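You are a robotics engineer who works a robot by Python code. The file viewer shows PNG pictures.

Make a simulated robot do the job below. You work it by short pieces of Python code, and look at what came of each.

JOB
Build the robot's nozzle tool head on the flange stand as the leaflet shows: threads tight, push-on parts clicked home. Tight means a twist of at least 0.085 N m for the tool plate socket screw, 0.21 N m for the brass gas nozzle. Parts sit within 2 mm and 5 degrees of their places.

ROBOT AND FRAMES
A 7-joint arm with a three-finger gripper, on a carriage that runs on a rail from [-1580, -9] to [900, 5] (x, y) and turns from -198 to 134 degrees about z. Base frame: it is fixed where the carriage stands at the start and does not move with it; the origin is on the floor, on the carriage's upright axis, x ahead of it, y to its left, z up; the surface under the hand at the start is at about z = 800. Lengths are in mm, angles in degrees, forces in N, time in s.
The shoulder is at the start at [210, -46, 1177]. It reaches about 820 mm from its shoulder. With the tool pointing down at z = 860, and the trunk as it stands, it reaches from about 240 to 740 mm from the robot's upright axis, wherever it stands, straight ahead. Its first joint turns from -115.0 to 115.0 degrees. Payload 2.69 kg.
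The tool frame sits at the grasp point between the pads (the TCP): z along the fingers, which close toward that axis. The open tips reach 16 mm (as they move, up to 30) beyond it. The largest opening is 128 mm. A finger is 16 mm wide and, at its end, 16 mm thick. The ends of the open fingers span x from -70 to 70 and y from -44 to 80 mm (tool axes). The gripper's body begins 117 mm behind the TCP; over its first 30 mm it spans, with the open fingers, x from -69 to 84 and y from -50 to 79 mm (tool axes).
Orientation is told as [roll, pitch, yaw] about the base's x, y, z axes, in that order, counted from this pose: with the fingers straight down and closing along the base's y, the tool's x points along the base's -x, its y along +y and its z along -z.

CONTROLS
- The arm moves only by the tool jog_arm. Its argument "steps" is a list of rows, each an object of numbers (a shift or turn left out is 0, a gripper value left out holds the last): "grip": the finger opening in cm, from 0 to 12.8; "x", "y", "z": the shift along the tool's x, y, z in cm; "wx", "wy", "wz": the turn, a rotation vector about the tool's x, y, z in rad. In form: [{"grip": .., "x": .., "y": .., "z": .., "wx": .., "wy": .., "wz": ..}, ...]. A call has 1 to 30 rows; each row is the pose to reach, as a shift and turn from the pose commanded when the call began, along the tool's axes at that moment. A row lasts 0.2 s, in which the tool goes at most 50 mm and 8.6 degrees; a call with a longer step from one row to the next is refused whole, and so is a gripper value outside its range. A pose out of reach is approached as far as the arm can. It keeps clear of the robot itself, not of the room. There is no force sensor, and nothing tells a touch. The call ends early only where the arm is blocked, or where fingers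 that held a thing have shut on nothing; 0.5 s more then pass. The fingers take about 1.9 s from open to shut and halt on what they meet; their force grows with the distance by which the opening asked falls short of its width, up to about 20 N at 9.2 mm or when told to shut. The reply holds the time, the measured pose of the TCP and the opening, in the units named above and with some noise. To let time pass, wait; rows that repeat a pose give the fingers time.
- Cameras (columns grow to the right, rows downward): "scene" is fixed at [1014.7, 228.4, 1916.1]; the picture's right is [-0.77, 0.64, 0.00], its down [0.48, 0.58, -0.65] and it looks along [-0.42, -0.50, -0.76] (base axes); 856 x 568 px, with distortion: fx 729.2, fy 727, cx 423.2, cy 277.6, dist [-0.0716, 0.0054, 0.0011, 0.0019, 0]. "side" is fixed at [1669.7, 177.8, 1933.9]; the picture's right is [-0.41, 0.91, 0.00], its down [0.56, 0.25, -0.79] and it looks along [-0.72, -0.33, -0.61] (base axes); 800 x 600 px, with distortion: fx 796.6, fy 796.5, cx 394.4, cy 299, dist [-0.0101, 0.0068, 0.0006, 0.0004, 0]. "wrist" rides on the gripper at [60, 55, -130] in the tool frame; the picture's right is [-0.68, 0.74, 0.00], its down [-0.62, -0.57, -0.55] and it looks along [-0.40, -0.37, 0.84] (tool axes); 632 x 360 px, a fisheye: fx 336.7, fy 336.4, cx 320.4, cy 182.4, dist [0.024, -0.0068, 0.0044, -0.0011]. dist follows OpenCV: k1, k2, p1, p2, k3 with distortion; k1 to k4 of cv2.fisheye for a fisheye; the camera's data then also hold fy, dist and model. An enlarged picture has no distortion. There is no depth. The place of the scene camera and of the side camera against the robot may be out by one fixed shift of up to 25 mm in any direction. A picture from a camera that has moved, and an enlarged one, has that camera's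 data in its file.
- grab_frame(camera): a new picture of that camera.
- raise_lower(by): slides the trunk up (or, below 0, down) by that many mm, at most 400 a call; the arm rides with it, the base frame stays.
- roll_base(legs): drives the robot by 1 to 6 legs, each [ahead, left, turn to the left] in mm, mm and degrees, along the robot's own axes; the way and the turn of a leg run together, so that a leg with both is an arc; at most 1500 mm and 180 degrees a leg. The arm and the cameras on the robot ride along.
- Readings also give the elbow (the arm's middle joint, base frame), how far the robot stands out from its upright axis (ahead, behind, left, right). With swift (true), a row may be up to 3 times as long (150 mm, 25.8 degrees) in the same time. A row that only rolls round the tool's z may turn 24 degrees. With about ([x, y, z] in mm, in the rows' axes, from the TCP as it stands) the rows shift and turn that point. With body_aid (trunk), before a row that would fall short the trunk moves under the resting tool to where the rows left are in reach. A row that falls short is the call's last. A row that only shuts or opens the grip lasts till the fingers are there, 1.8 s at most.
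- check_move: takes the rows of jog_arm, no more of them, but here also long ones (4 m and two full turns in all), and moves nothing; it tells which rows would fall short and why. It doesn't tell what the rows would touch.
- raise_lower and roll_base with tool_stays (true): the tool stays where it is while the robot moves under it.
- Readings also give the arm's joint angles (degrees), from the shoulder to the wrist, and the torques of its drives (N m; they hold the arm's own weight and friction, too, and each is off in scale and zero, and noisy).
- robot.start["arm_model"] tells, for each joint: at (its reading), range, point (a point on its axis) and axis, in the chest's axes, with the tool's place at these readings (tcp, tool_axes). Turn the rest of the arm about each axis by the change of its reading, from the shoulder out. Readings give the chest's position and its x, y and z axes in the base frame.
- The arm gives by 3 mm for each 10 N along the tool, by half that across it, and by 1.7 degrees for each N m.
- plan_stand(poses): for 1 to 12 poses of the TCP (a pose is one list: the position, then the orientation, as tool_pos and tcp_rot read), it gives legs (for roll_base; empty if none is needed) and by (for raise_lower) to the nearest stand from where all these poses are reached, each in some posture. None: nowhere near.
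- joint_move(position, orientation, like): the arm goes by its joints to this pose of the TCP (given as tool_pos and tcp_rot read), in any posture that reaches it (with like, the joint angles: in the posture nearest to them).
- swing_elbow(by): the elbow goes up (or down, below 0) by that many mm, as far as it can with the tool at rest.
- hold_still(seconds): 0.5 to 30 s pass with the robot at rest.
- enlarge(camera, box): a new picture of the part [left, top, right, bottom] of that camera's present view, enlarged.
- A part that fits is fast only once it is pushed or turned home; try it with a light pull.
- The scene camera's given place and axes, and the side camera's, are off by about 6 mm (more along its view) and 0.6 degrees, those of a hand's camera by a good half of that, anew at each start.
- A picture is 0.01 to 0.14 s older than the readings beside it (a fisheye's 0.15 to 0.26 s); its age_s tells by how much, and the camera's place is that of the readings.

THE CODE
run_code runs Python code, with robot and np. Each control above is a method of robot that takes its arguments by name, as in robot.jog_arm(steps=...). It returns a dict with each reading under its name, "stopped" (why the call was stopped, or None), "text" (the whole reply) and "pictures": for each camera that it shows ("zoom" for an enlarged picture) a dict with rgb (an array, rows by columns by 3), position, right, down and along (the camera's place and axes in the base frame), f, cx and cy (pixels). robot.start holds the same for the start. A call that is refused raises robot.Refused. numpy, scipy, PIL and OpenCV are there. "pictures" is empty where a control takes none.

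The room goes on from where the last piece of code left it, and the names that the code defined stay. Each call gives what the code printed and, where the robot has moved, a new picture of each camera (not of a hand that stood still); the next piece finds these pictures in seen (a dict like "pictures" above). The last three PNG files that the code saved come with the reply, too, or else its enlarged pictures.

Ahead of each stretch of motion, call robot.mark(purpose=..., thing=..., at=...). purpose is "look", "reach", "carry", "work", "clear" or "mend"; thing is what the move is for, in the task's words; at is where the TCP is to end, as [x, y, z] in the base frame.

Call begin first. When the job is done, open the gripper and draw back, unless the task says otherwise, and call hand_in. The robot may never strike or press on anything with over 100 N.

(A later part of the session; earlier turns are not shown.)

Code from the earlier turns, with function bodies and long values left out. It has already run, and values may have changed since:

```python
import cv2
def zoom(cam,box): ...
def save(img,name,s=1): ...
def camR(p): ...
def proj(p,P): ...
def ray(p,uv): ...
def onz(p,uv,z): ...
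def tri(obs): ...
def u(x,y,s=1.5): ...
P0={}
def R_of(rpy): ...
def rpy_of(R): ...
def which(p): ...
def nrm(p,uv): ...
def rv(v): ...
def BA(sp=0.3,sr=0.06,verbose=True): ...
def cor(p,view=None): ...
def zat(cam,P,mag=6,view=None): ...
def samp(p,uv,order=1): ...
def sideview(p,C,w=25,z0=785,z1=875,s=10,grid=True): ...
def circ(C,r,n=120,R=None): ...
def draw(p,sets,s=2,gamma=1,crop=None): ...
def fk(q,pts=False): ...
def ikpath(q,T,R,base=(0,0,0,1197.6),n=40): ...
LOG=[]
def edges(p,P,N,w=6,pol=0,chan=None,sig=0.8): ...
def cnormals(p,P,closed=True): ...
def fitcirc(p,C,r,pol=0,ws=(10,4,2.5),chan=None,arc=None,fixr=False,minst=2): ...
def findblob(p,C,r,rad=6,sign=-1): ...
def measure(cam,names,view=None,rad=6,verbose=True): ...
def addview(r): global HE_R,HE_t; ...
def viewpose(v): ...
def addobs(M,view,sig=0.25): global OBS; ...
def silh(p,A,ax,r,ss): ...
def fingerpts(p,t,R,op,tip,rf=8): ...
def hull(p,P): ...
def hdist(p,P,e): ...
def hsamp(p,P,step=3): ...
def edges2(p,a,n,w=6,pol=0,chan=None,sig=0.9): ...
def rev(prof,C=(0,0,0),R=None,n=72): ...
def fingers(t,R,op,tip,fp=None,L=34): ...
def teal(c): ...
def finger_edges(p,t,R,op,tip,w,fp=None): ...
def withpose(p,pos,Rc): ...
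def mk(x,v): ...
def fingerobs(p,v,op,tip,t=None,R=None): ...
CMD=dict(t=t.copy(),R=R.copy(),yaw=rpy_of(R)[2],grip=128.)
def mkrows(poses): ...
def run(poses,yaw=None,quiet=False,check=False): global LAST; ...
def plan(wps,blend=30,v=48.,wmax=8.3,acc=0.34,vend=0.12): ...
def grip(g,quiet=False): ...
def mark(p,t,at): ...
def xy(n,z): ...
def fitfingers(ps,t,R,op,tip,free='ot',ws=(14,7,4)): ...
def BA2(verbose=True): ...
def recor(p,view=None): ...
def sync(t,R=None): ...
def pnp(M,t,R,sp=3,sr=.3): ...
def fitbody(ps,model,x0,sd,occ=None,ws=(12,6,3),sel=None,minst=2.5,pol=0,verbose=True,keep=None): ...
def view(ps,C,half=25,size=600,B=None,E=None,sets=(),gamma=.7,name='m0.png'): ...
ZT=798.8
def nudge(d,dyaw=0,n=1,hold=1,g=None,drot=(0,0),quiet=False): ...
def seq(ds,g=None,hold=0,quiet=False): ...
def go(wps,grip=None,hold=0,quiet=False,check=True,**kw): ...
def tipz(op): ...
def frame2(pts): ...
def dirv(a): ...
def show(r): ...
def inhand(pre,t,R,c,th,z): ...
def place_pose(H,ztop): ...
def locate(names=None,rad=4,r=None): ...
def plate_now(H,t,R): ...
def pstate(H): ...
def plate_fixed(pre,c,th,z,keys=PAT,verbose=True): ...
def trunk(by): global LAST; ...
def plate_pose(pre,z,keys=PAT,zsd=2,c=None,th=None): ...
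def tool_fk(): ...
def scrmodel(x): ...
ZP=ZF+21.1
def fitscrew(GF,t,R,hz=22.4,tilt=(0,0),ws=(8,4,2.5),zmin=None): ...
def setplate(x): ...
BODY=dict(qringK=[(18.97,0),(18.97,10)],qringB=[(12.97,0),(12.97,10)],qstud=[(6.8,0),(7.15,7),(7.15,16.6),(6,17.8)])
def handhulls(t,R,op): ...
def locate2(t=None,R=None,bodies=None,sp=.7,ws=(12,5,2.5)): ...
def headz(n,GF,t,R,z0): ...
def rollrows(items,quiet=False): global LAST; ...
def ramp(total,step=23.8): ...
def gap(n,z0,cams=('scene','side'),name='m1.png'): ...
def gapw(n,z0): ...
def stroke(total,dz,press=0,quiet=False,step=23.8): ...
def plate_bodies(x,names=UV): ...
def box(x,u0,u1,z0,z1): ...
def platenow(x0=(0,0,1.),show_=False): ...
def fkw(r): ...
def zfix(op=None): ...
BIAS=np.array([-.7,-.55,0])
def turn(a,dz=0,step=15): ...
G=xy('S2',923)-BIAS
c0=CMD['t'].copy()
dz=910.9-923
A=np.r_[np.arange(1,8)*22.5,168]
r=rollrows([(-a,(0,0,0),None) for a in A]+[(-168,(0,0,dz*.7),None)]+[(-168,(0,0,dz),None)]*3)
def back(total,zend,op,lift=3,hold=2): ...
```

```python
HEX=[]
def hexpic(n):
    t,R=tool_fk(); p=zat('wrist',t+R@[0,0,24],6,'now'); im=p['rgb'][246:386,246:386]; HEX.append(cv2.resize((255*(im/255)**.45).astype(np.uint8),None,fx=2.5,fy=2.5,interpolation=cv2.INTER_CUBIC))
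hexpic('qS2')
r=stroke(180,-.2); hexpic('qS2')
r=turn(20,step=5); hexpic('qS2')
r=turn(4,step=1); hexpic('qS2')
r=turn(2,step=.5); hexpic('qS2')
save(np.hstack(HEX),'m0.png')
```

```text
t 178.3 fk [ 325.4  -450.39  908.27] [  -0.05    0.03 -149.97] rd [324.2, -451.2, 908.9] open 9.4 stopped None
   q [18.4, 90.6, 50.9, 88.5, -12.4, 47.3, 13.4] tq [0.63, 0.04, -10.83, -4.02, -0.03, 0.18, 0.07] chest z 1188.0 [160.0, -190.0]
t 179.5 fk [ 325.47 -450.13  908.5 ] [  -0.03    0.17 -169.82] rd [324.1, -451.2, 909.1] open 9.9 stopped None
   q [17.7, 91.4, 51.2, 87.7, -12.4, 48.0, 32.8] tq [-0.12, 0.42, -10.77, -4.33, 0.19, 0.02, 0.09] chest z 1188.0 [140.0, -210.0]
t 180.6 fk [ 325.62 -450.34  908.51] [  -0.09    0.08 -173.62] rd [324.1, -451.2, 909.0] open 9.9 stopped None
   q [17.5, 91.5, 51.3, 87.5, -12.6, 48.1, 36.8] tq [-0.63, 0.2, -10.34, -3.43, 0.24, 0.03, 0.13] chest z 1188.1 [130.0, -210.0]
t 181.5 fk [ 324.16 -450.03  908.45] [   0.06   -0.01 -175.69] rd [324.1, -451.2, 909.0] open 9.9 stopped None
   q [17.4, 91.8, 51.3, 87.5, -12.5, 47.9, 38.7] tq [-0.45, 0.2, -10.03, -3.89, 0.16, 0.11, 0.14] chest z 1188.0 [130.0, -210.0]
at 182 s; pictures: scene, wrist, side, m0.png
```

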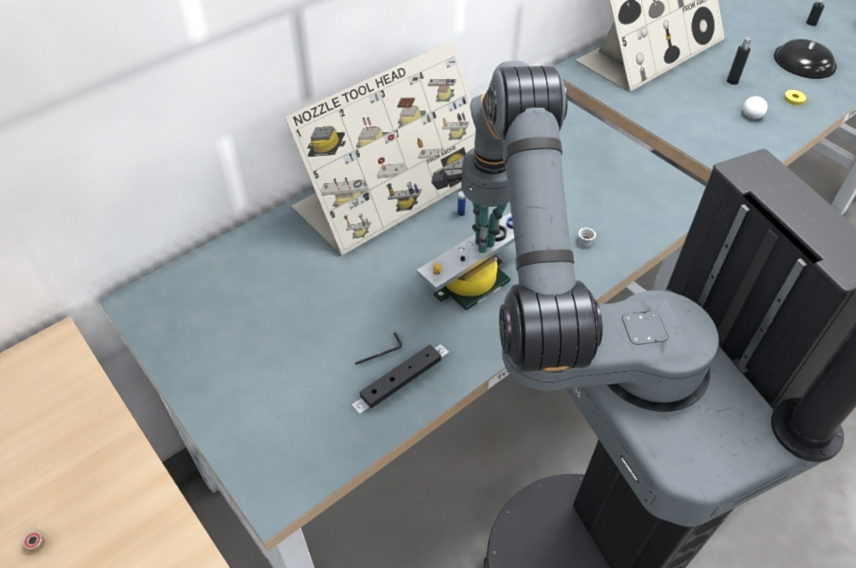

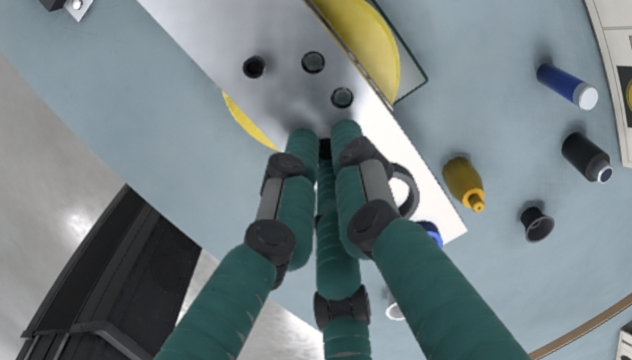

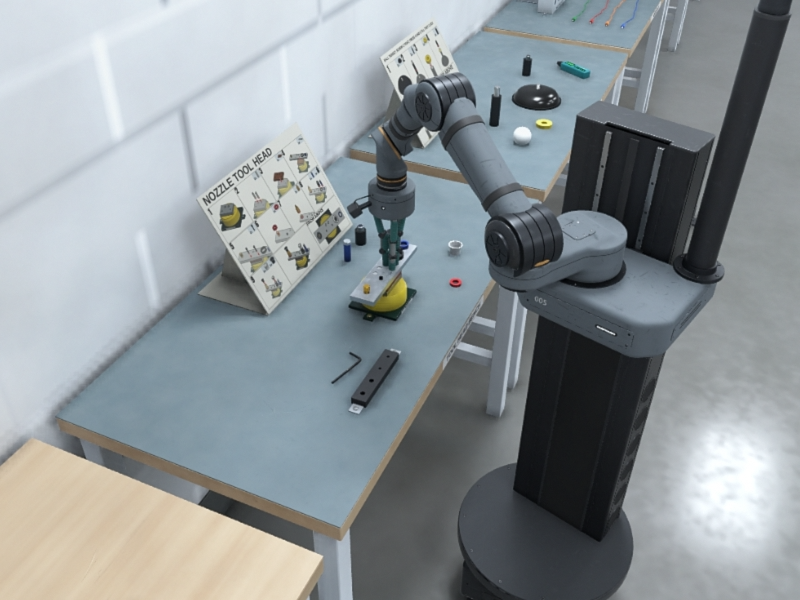

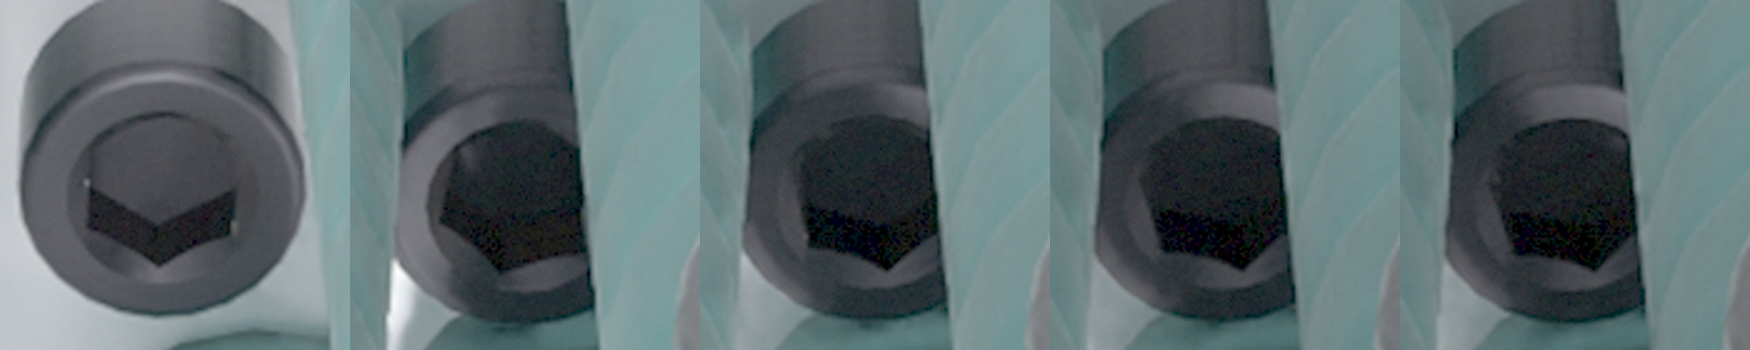

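```python
BIAS=np.array([-.7,-.55,-.6])
setplate(np.array([.03,.58,21.1,.04])); P0['qS1']=xy('S1',ZP); P0['qS2']=xy('S2',ZP)
WASH=[(14,0),(14,7)]
G=xy('wash',829.8)
mark('reach','red washer',G)
r=grip(15,True)
r=go([(xy(CMD['t'],945),None,None),(xy(G,925),-120,42),(G-BIAS+[0,0,10],-110,None)],blend=[18,35],hold=2)
t,R=tool_fk()
GF=[zat(cc,xy(G,805),6 if cc!='wrist' else 4,'now') for cc in ('side','wrist')]
x=fitbody(GF[1:],lambda x:[rev(WASH,xy(x,ZT))],G[:2],[3,3],occ=handhulls(t,R,42))
print('washer - axis',xy(x,802)-(t+R@[0,0,28]),'err',t-CMD['t'])
view(GF,xy(G,810),45,B=fitbody.B)
```

```text
t 185.4 fk [ 220.17 -331.06  840.67] [   0.04   -0.04 -110.06] rd [219.4, -331.0, 839.8] open 42.0 stopped None
   q [21.7, 109.7, 59.5, 92.7, -8.1, 32.2, -44.9] tq [-0.41, 0.47, -10.8, -2.97, 0.03, 0.0, 0.08] chest z 1195.5 [210.0, -130.0]
   cmd [ 221.15 -329.44  840.4 ] err [-1.75 -1.56 -0.6 ]
fit [ 219.65 -330.15] d [-0.8  -0.16] med 0.108 [('wrist', 209)]
washer - axis [ -0.53   0.94 -10.67] err [-0.98 -1.62  0.27]
at 185 s; pictures: scene, wrist, side, m0.png
```

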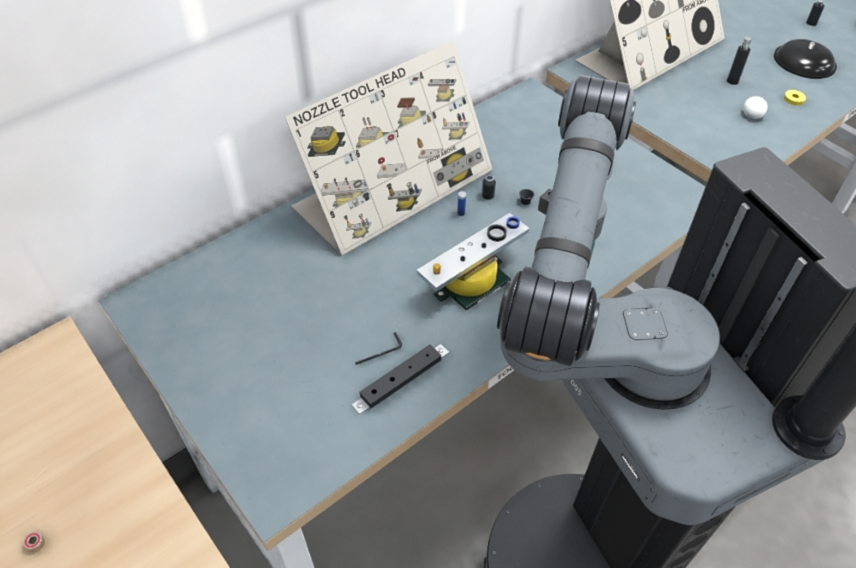

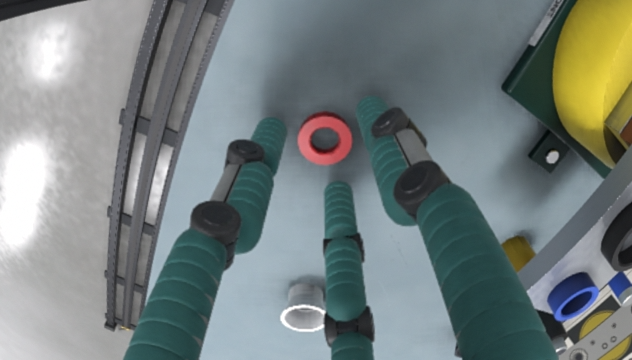

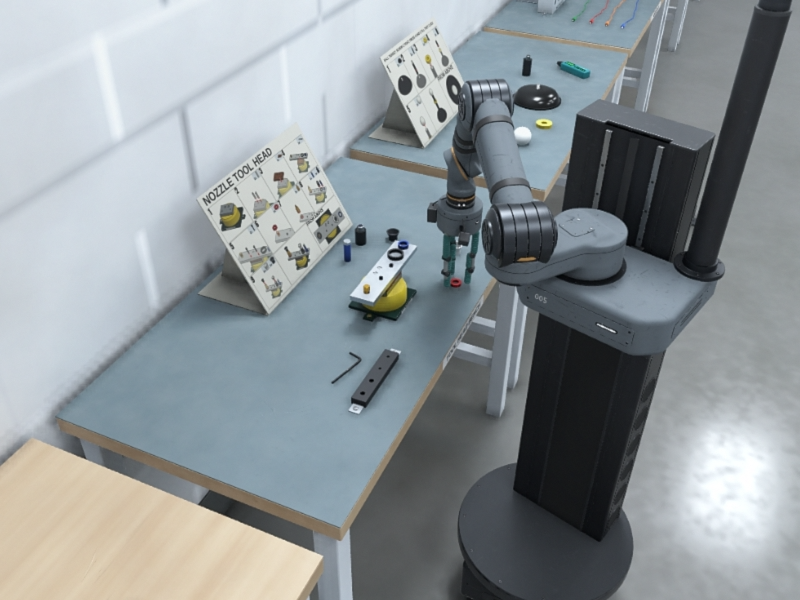

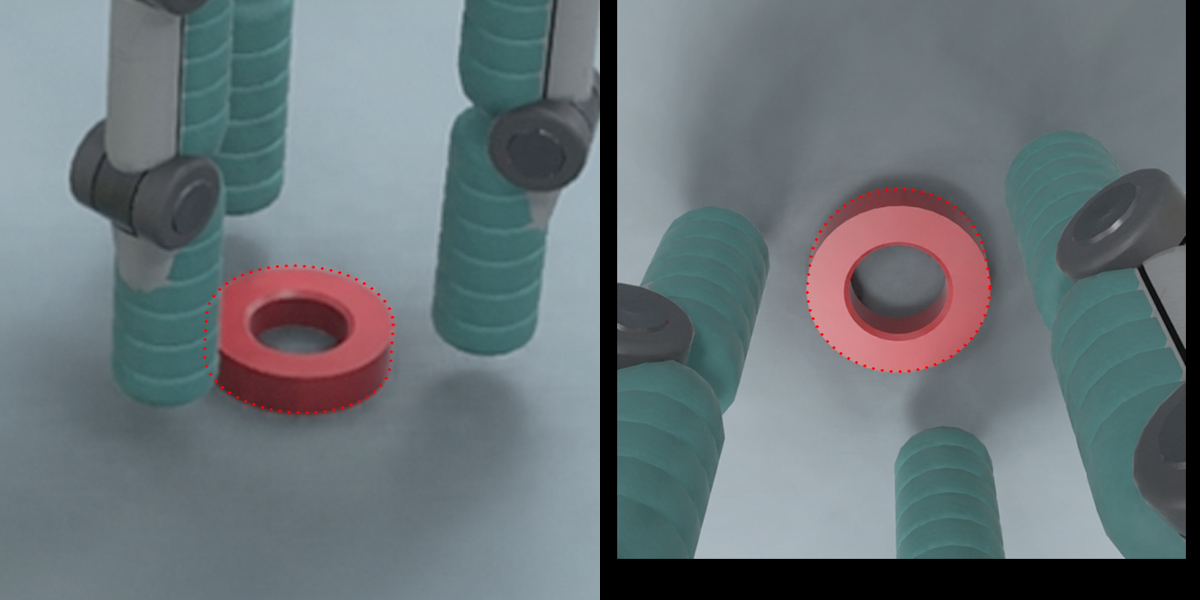

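```python
r=seq([(-.1,.4,-7),(-.1,.4,-10.6)],g=0)
assert 26<r['opening']<29.5
t,R=tool_fk(); hb=t[2]-ZT
G=xy('qstud',ZP+hb)
mark('carry','red washer',G)
r=go([(xy(CMD['t'],925),None,None),(xy(G,960),-52,None),(G-BIAS+[0,0,21],-50,None)],blend=[55,20],hold=3)
t,R=locate2(bodies=['qringK','qringB'])
GF=[zat(cc,xy(G,ZP+20),6 if cc!='wrist' else 5,'now') for cc in ('scene','side','wrist')]
x=fitbody(GF,lambda x:[rev(WASH,x[:3],rv([x[3],x[4],0]))],np.r_[t+R@[0,0,hb],0,0],[1,1,1,2,2],occ=handhulls(t,R,27),ws=(8,4,3))
print('washer-stud',x[:3]-P0['qstud'],'err',t-CMD['t'])
view(GF,xy(G,ZP+20),30,B=fitbody.B)
```

```text
t 186.8 fk [ 219.58 -329.17  831.43] [   0.05   -0.07 -110.17] rd [220.2, -328.7, 830.4] open 26.6 stopped None
   q [21.8, 109.9, 60.9, 92.4, -7.7, 30.9, -44.8] tq [-0.14, 0.25, -10.89, -2.88, 0.0, 0.08, 0.01] chest z 1195.5 [210.0, -130.0]
   cmd [ 221.05 -329.04  829.8 ] err [-0.85  0.34  0.6 ]
t 189.9 fk [ 436.34 -458.89  935.23] [  0.1    0.2  -50.09] rd [436.9, -458.5, 934.5] open 26.6 stopped None
   q [9.6, 85.2, 45.3, 95.0, -12.3, 46.4, -71.9] tq [-0.07, 0.18, -10.53, -4.04, -0.02, 0.09, 0.06] chest z 1195.5 [240.0, -100.0]
   cmd [ 438.16 -456.4   934.48] err [-1.26 -2.1   0.02]
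loc [ 437.45 -459.25  934.67] [  0.05   0.24 -50.04] d [ 1.11 -0.36 -0.56 -0.    0.06  0.05] med 0.022 [('qringK', 153), ('qringB', 110), ('r2', 38), ('r3', 52), ('r4', 52)]
fit [ 437.29 -459.36  903.31   -0.23   -0.46] d [-0.1  -0.23  1.27 -0.23 -0.46] med 0.037 [('scene', 43), ('side', 38), ('wrist', 151)]
washer-stud [-0.17 -2.41 23.06] err [-0.71 -2.85  0.19]
at 190 s; pictures: scene, wrist, side, m0.png
```

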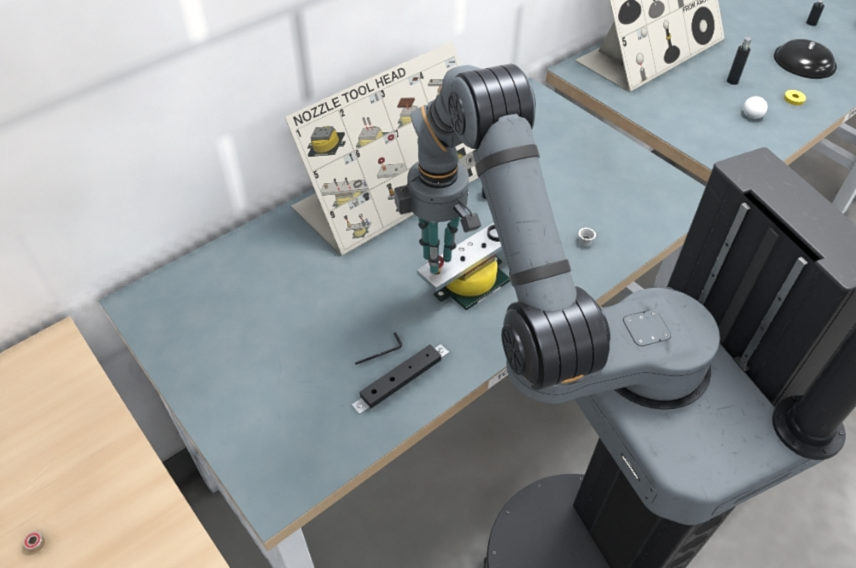

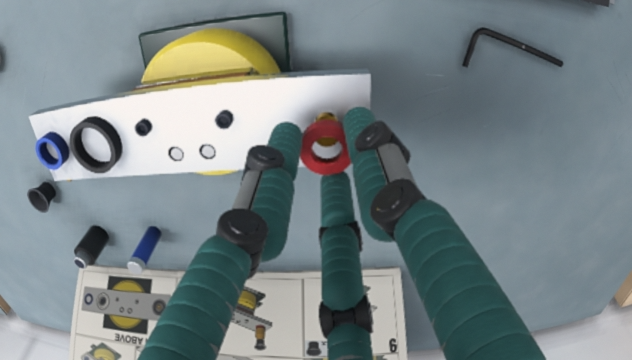

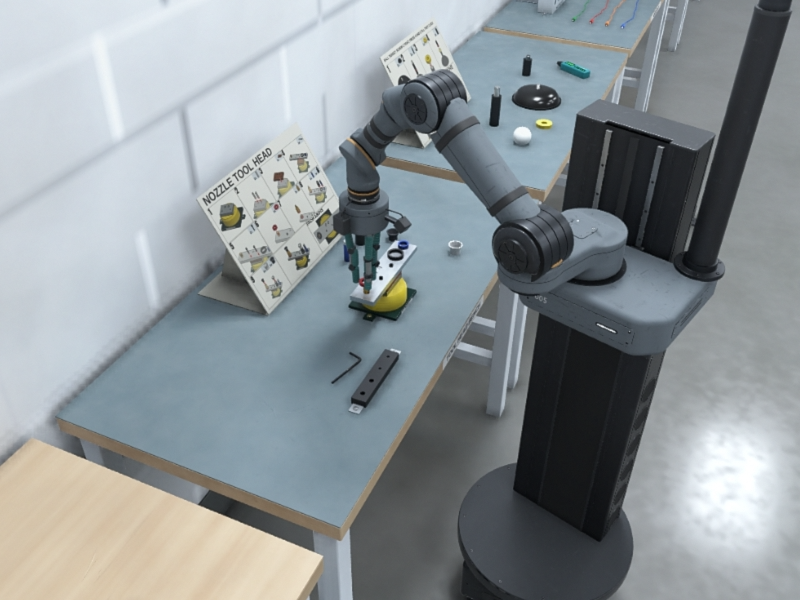

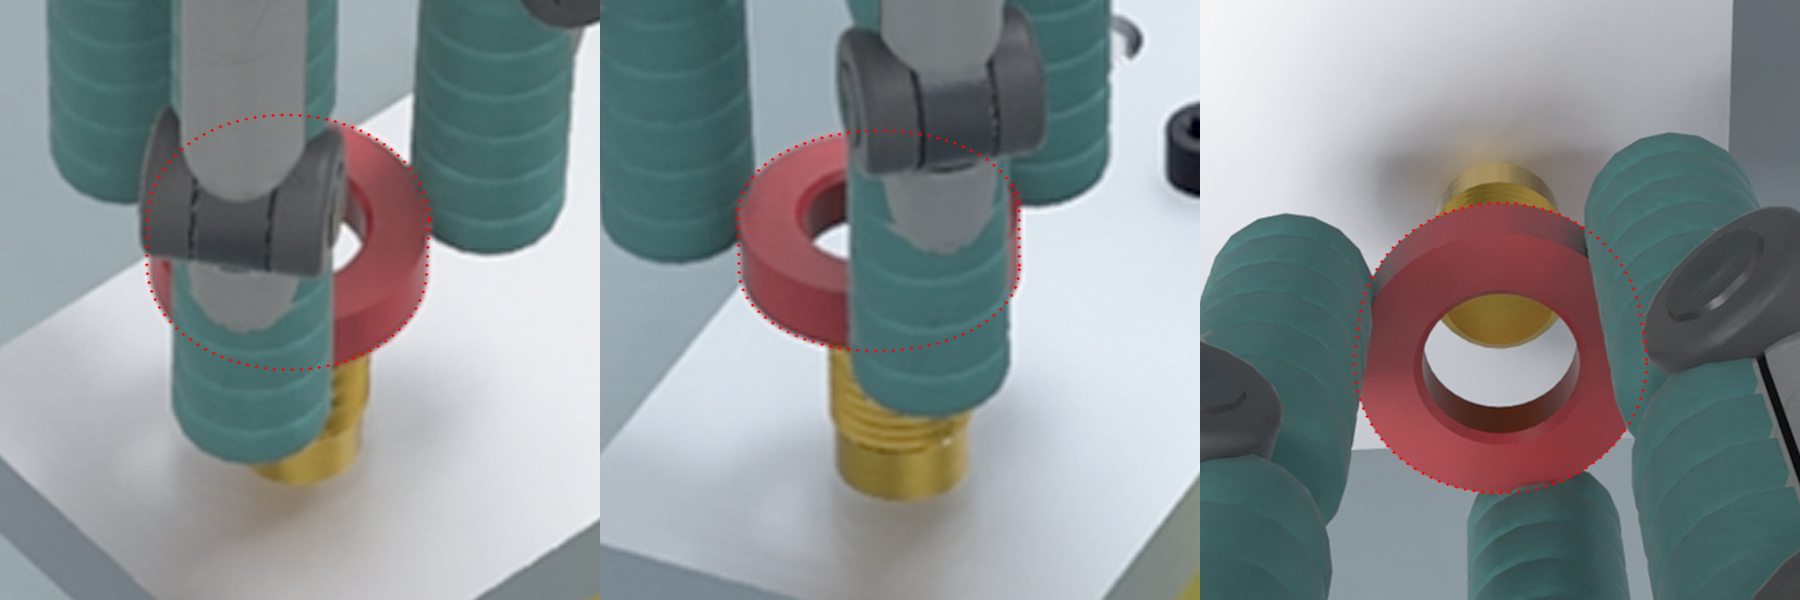

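```python
HELD=R.T@(x[:3]-t)
r=seq([(.1,1.1,-2.5),(.1,1.1,-4.3)],hold=3)
t,R=locate2(bodies=['qringK','qringB']); print(t+R@HELD-P0['qstud'],'err',t-CMD['t'])
save(np.zeros((8,8,3)),'m0.png')
```

```text
t 191.0 fk [ 436.46 -456.97  930.88] [  0.06   0.17 -50.12] rd [436.6, -456.3, 929.7] open 26.6 stopped None
   q [9.2, 85.7, 45.7, 95.4, -12.0, 45.4, -71.7] tq [-0.12, -0.34, -10.34, -3.71, -0.05, 0.12, 0.12] chest z 1195.5 [240.0, -100.0]
   cmd [ 438.26 -455.3   930.18] err [-1.66 -1.   -0.48]
loc [ 437.05 -456.64  930.36] [  0.07   0.19 -50.1 ] d [ 0.59  0.34 -0.53  0.02  0.01  0.02] med 0.023 [('qringK', 154), ('qringB', 114), ('r2', 37), ('r3', 51), ('r4', 54)]
[-0.55  0.2  18.75] err [-1.21 -1.33  0.18]
at 191 s; pictures: scene, wrist, side, m0.png
```

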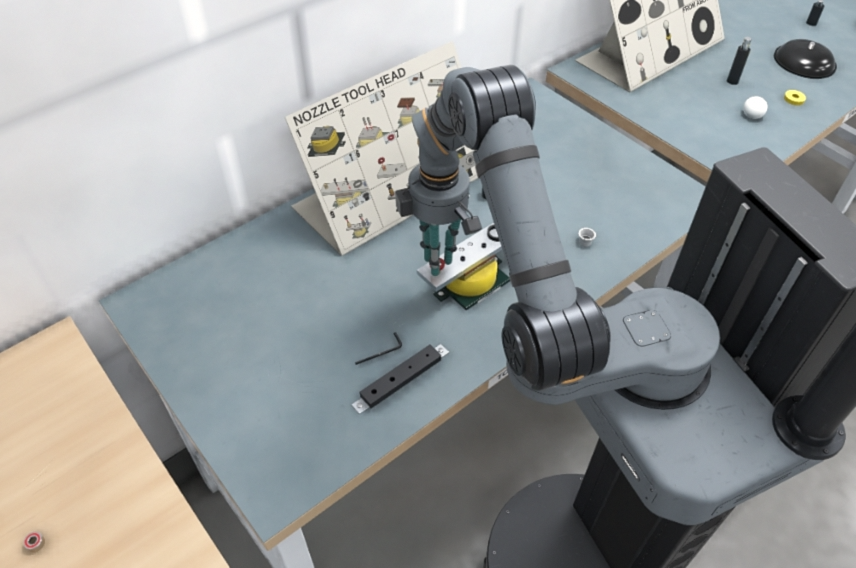

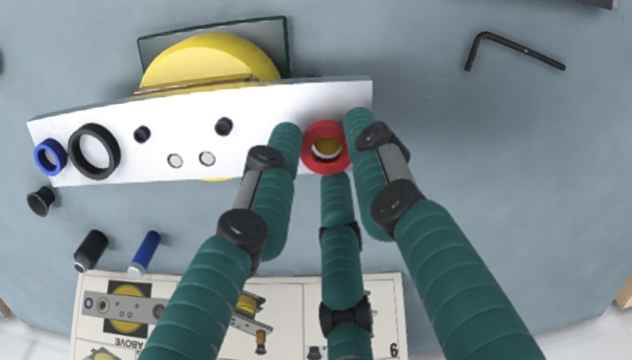

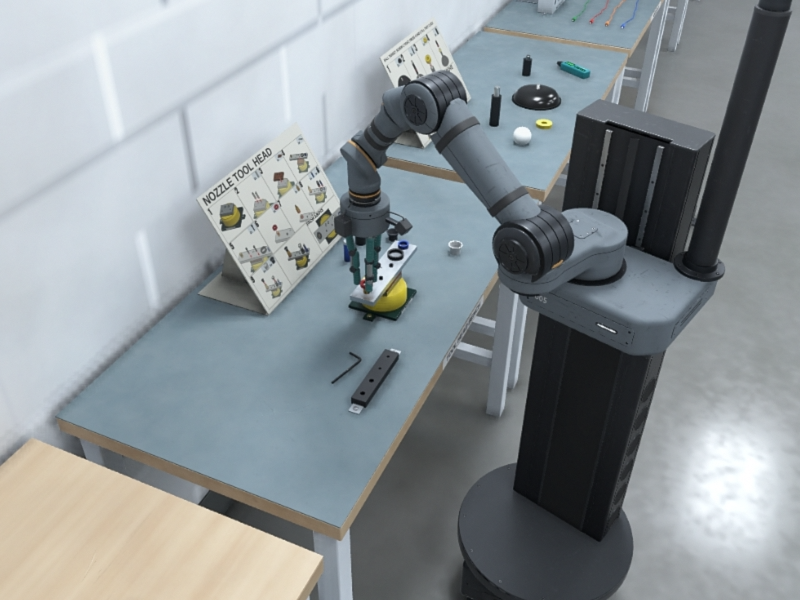

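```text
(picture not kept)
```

```python
BIAS=np.array([-.9,-1.3,0])
r=seq([(.3,0,-1.5),(.3,0,-4),(.3,0,-8),(.3,0,-13),(.3,0,-18),(.3,0,-20.5)],hold=2)
t,R=locate2(bodies=['qringK','qringB']); print(t+R@HELD-P0['qstud'],'err',t-CMD['t'])
GF=[zat(cc,xy(G,ZP+5),6 if cc!='wrist' else 5,'now') for cc in ('scene','side','wrist')]
view(GF,xy(G,ZP+8),30,B=[rev(WASH,P0['qstud'])])
print({n:P0[n] for n in ('noz','blue','black','cupK','cupW')}, box(np.array([.03,.58,.04]),-130,110,ZP-12,ZP)[[1,3]])
```

```text
t 192.7 fk [ 438.12 -456.33  912.09] [  0.02   0.18 -50.05] rd [437.5, -456.3, 911.1] open 26.6 stopped None
   q [8.6, 86.1, 48.4, 95.4, -11.2, 42.2, -70.6] tq [-0.25, -0.2, -9.44, -3.14, 0.09, 0.17, 0.06] chest z 1195.5 [240.0, -100.0]
   cmd [ 438.56 -455.3   909.68] err [-1.06 -1.    1.42]
loc [ 438.3  -456.33  911.64] [ -0.04   0.22 -50.09] d [ 0.18 -0.   -0.45 -0.01  0.07 -0.05] med 0.027 [('qringK', 151), ('qringB', 131), ('r2', 39), ('r3', 52), ('r4', 67)]
[0.64 0.47 0.04] err [-0.26 -1.03  1.96]
{'noz': array([ 206.47, -500.69,  851.42]), 'blue': array([ 241.39, -606.7 ,  857.4 ]), 'black': array([ 157.15, -612.45,  851.69]), 'cupK': array([ 105.55, -546.09,  822.11]), 'cupW': array([  95.73, -379.1 ,  823.19])} [[ 222.56 -486.45  880.25]
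 [ 222.17 -430.45  880.25]]
at 193 s; pictures: scene, wrist, side, m0.png
```

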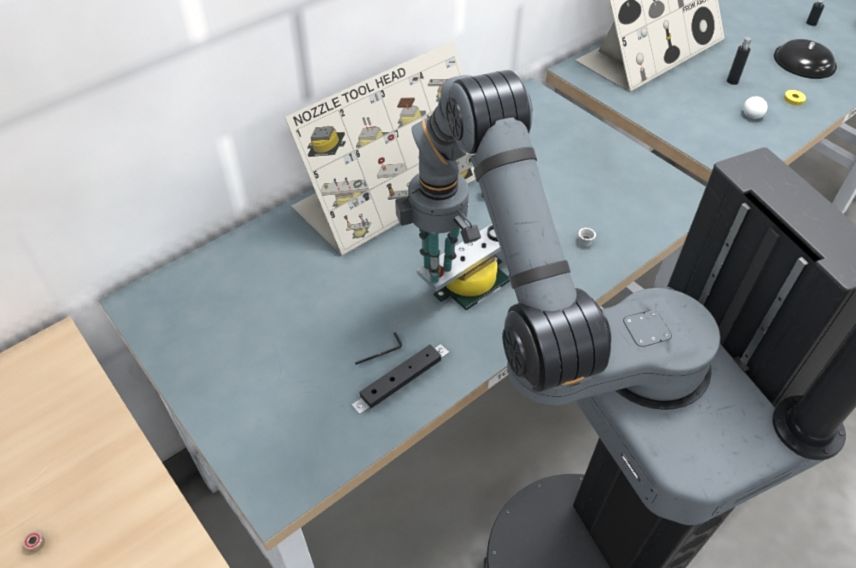

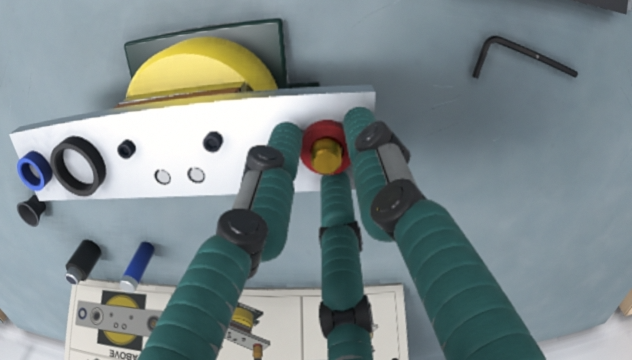

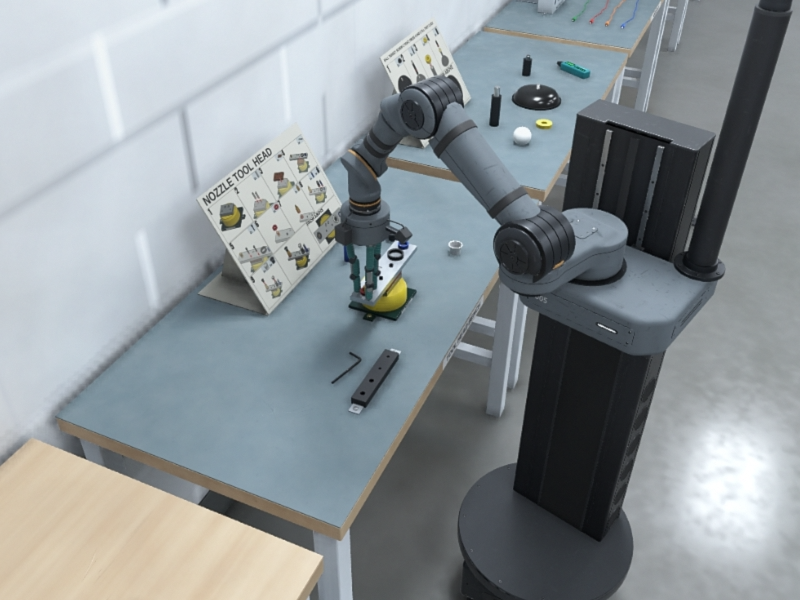

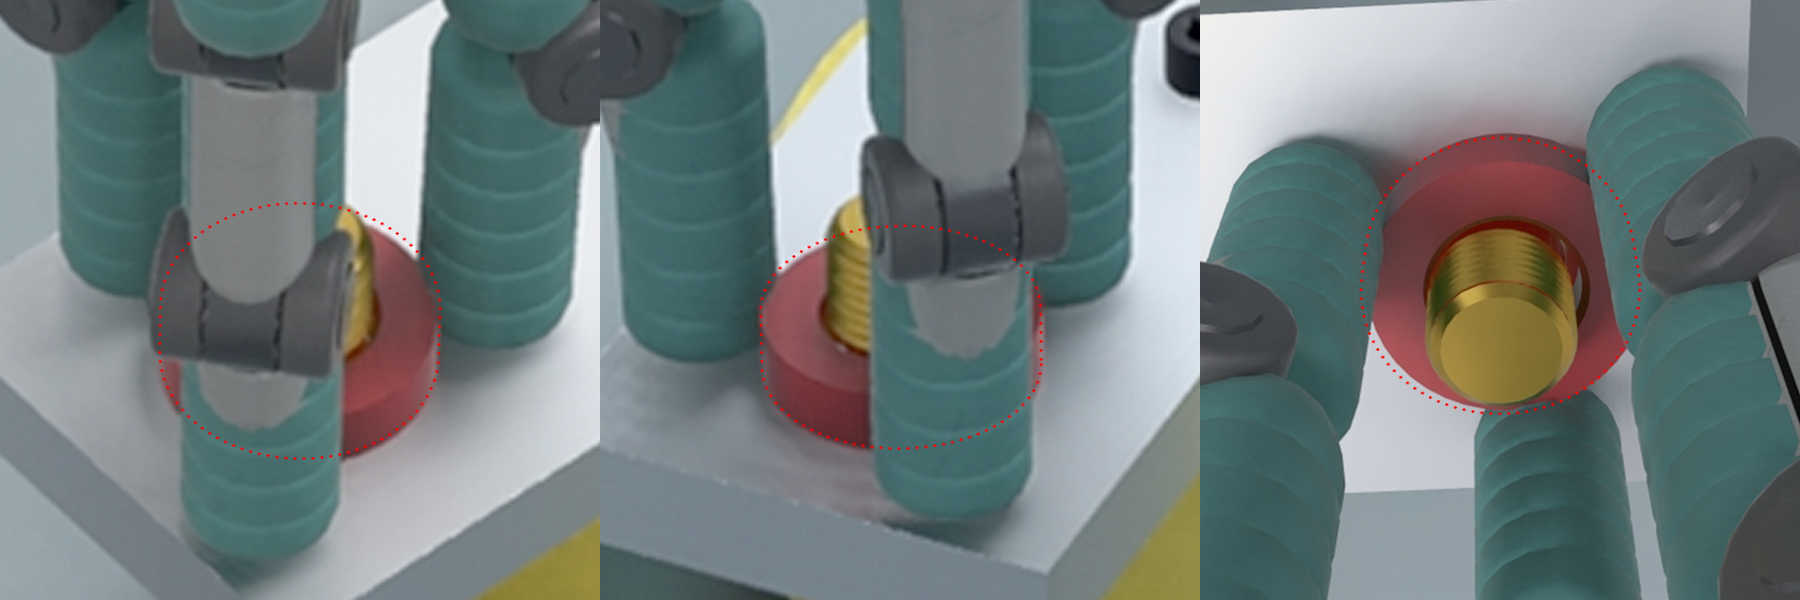

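```python
NOZ=[(13.8,0),(13.9,23),(9,40)]; NTIP=[(4.9,40),(4.9,51),(3.9,52.3)]
G=xy('noz',834.5)
mark('reach','brass gas nozzle',G)
r=seq([(0,0,2.3)],g=39,quiet=True)
r=go([(xy(CMD['t'],955),None,None),(xy(G-BIAS,950),11.5,None),(xy(G-BIAS,895),11.5,None)],blend=[20,25],hold=1)
t,R=locate2(bodies=['qringK','qringB'])
GF=[zat(cc,xy(G,850),5 if cc!='wrist' else 3,'now') for cc in ('scene','side','wrist')]
x=fitbody(GF[2:],lambda x:[rev(NOZ,xy(x,ZT)),rev(NTIP,xy(x,ZT))],G[:2],[3,3],occ=handhulls(t,R,39))
print('noz - axis',xy(x,802)-(t+R@[0,0,28]),'err',t-CMD['t'])
view(GF,xy(G,850),60,B=fitbody.B)
```

```text
t 196.3 fk [ 204.72 -499.79  894.26] [ 0.29 -0.22 11.68] rd [204.1, -500.0, 894.4] open 38.8 stopped None
   q [47.5, 68.1, 60.0, 73.3, -14.7, 54.9, -157.0] tq [-0.31, 0.39, -11.96, -4.18, 0.13, -0.01, 0.06] chest z 1195.2 [340.0, -20.0]
   cmd [ 207.37 -499.39  895.  ] err [-3.27 -0.61 -0.6 ]
loc [ 204.53 -500.08  897.46] [ 0.29 -0.24 11.76] d [-0.19 -0.3   3.2   0.01 -0.02  0.08] med 0.019 [('qringK', 54), ('qringB', 68)]
fit [ 206.75 -500.94] d [ 0.28 -0.25] med 0.135 [('wrist', 115), ('wrist', 14)]
noz - axis [  2.13  -1.02 -67.46] err [-2.84 -0.69  2.46]
at 196 s; pictures: scene, wrist, side, m0.png
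```

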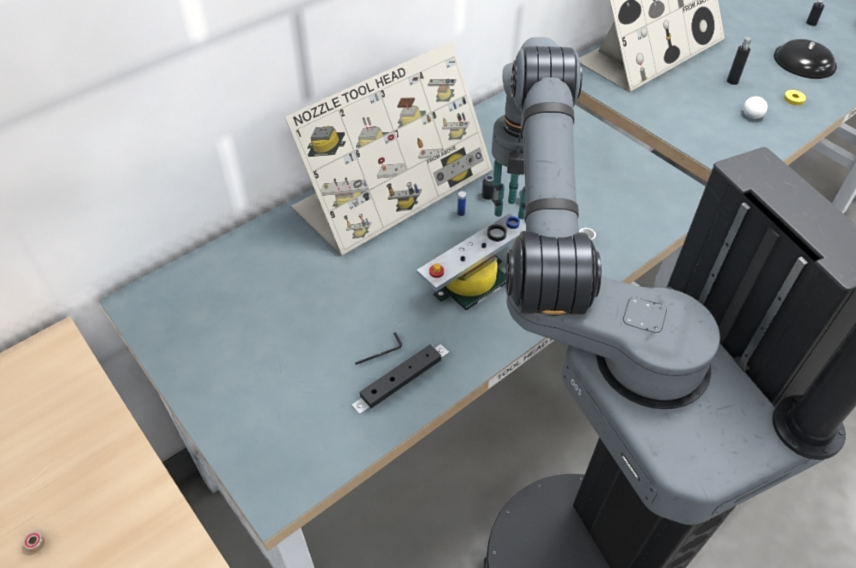

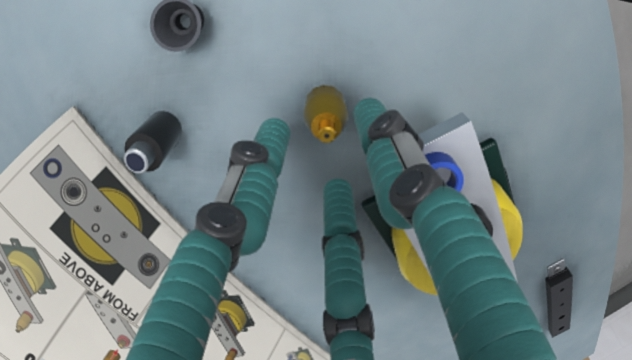

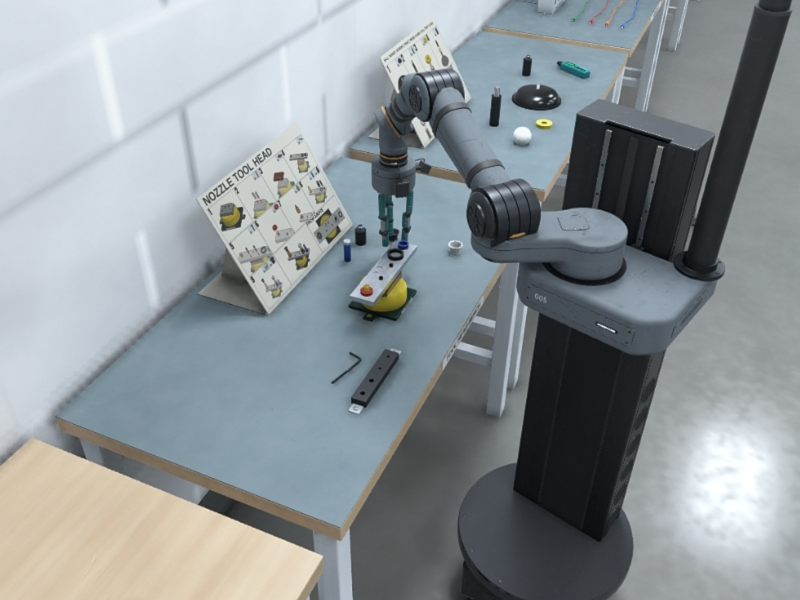

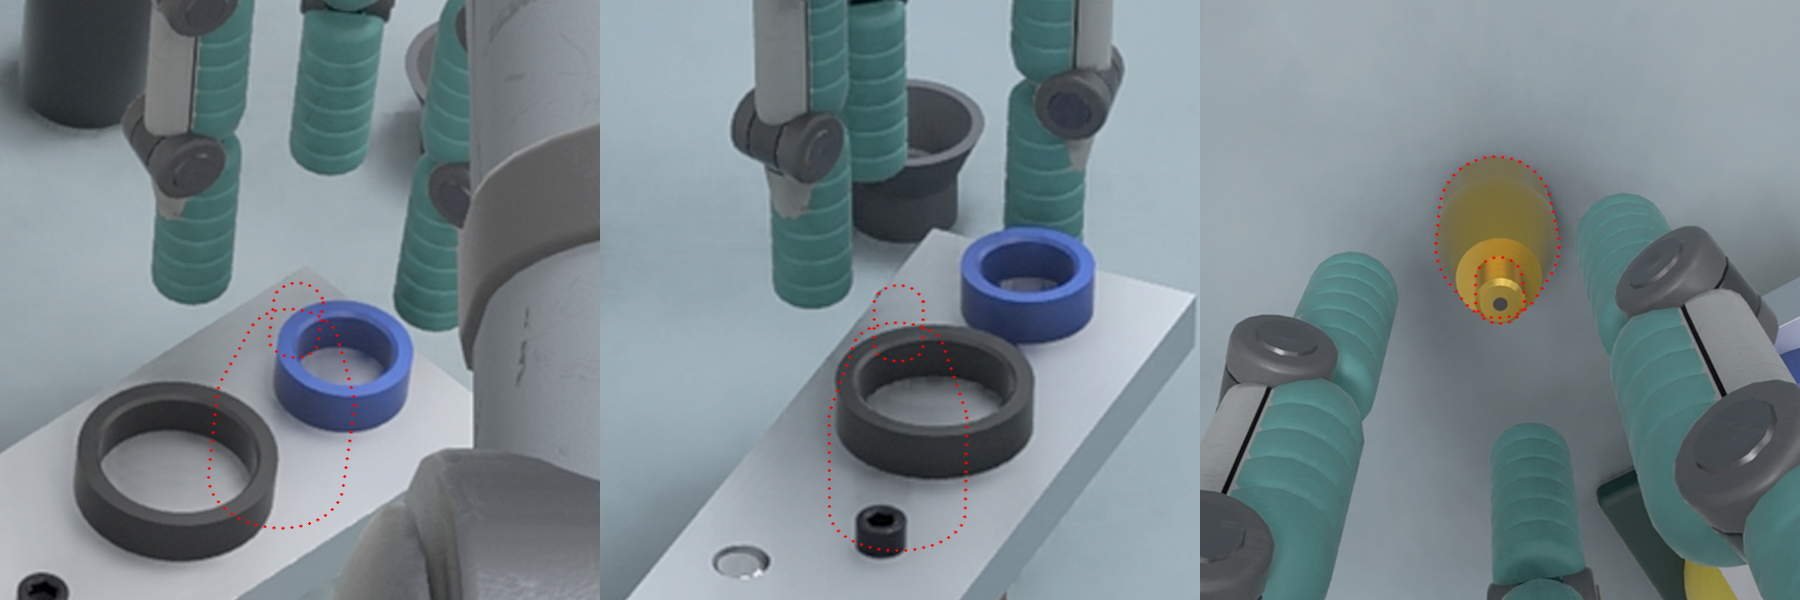

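```python
r=go([(xy(CMD['t'],834.7)+[.9,-.5,0],None,None)],v=30,grip=0)
t,R=tool_fk()
GF=[zat(cc,xy(G,850 if cc!='wrist' else 820),5 if cc!='wrist' else 3,'now') for cc in ('scene','side','wrist')]
x=fitbody(GF[2:],lambda x:[rev(NOZ,x),rev(NTIP,x)],xy(t,ZT),[.2,.2,2],occ=handhulls(t,R,26.5))
f=fitcirc(GF[2],xy(t,ZT+52.4),1.45,1); print(f, t+R@[0,0,t[2]-ZT-52.4])
view(GF,xy(G,850),60,B=fitbody.B)
```

```text
t 198.4 fk [ 206.14 -499.41  834.  ] [ 0.17 -0.1  11.58] rd [206.3, -499.3, 834.2] open 27.0 stopped None
   q [45.9, 69.8, 69.7, 68.9, -12.8, 48.4, -155.1] tq [-0.43, 0.2, -11.7, -3.18, 0.12, 0.35, 0.0] chest z 1198.7 [340.0, -20.0]
   cmd [ 208.27 -499.89  834.7 ] err [-1.97  0.59 -0.5 ]
fit [ 206.33 -499.6   799.7 ] d [ 0.19 -0.19  0.9 ] med 0.132 [('wrist', 78), ('wrist', 8)]
(array([ 206.79, -499.75,  851.2 ]), np.float64(1.4756492075984327), np.float64(0.003116292179348168), np.float64(1.0)) [ 206.12 -499.46  851.2 ]
at 198 s; pictures: scene, wrist, side, m0.png
```

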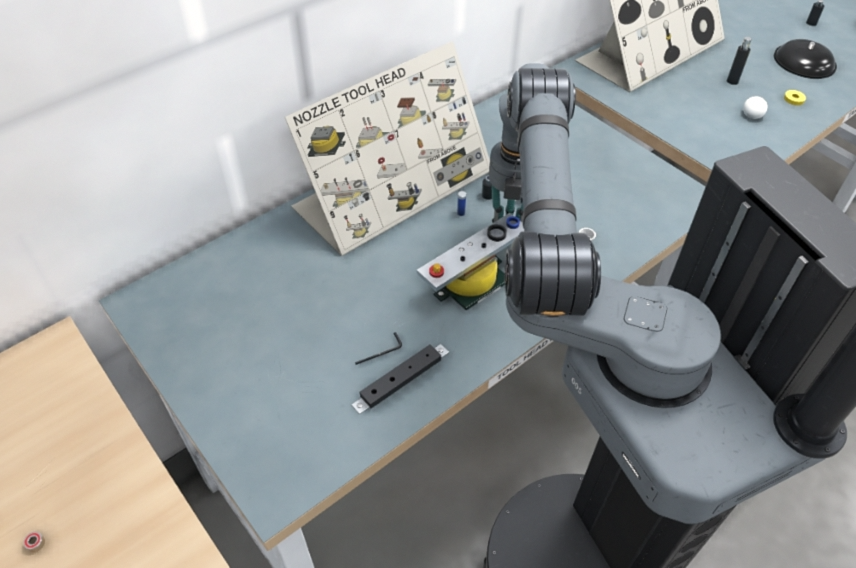

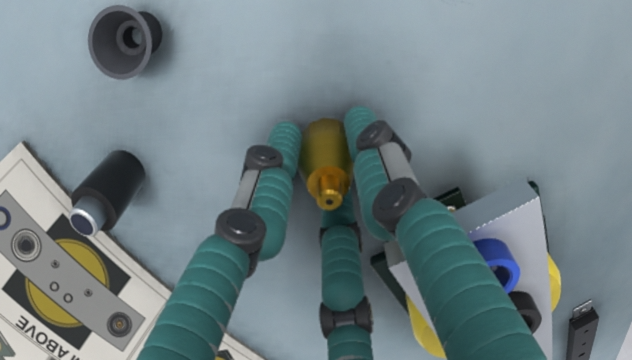

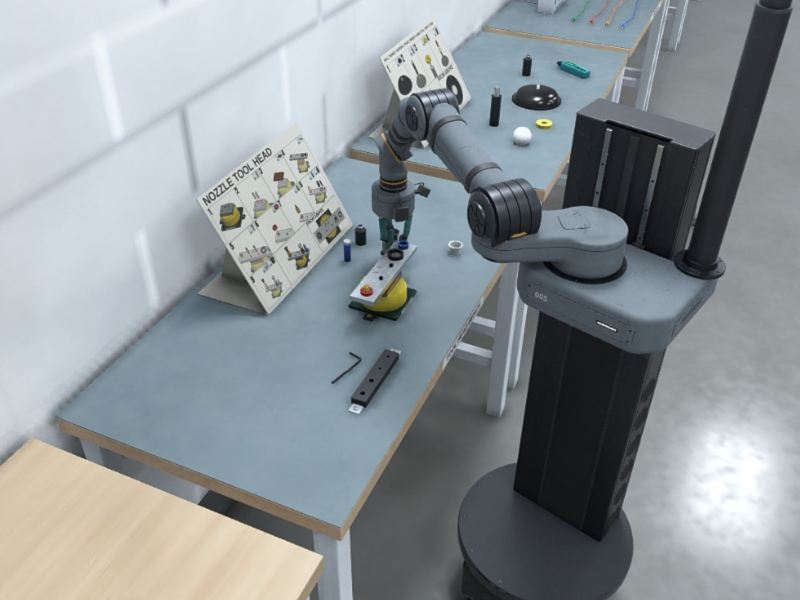

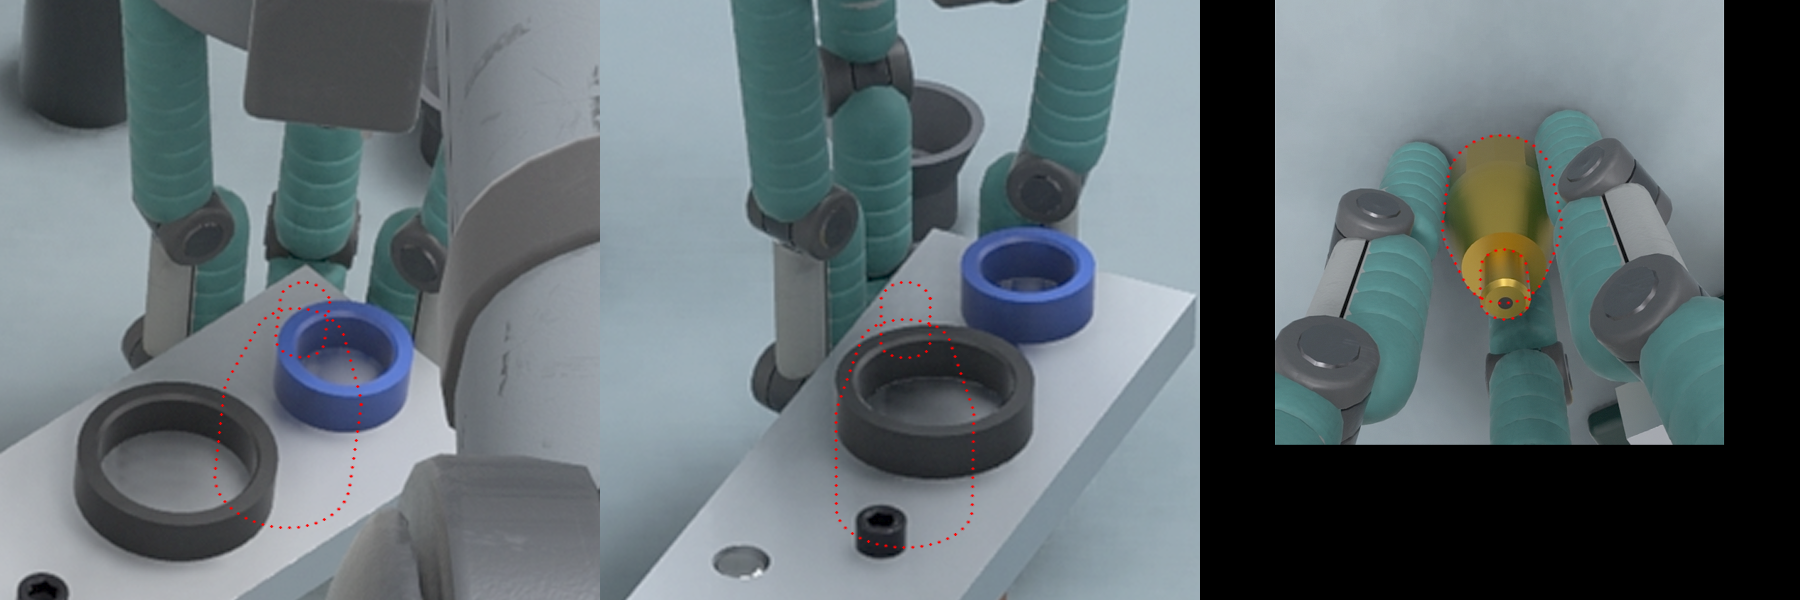

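```python
hb=34.6
G=xy('qstud',ZP+7+hb)
BIAS=np.array([-1.,-1.,-.3])
mark('carry','brass gas nozzle',G+[0,0,8])
r=go([(xy(CMD['t'],972)+[-7,-7,0],None,None),(xy(G,968),40,None),(G-BIAS+[0,0,10.8+2.7],40,None)],blend=[25,22],hold=3)
t,R=zfix()
GF=[zat(cc,xy(G,ZP+30),6 if cc!='wrist' else 4,'now') for cc in ('scene','side','wrist')]
def nozmodel(x): Rn=rv([x[3],x[4],0]); return [rev(NOZ,x[:3],Rn),rev(NTIP,x[:3],Rn)]
x=fitbody(GF,nozmodel,np.r_[t+R@[0,0,hb],0,0],[.5,.5,1,1,1],occ=handhulls(t,R,26.5)+[rev(BODY['qstud'],P0['qstud'])],ws=(8,4,3))
print('noz-stud',x[:3]-P0['qstud'],'axis',t+R@[0,0,hb]-P0['qstud'])
view(GF,xy(G,ZP+35),40,B=fitbody.B)
```

```text
t 201.5 fk [ 436.64 -456.06  935.17] [-0.14 -0.04 40.02] rd [436.7, -455.8, 935.3] open 27.0 stopped None
   q [13.9, 81.0, 43.6, 100.3, -10.6, 41.9, -161.2] tq [0.36, 0.2, -10.62, -4.07, 0.05, 0.06, -0.01] chest z 1198.9 [330.0, -10.0]
   cmd [ 438.46 -455.95  935.65] err [-1.76  0.15 -0.35]
fingers [ 437.1  -456.07  934.46] fk diff [ 0.45 -0.01 -0.71] err [-1.36 -0.11 -1.19] tips over plate (shut) 26.71 140
fit [ 437.12 -456.35  900.74   -0.67    0.03] d [-0.05 -0.23  0.88 -0.67  0.03] med 0.101 [('scene', 54), ('scene', 18), ('side', 54), ('wrist', 84), ('wrist', 9)]
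noz-stud [-0.34  0.61 20.49] axis [-0.29  0.84 19.61]
at 202 s; pictures: scene, wrist, side, m0.png
```

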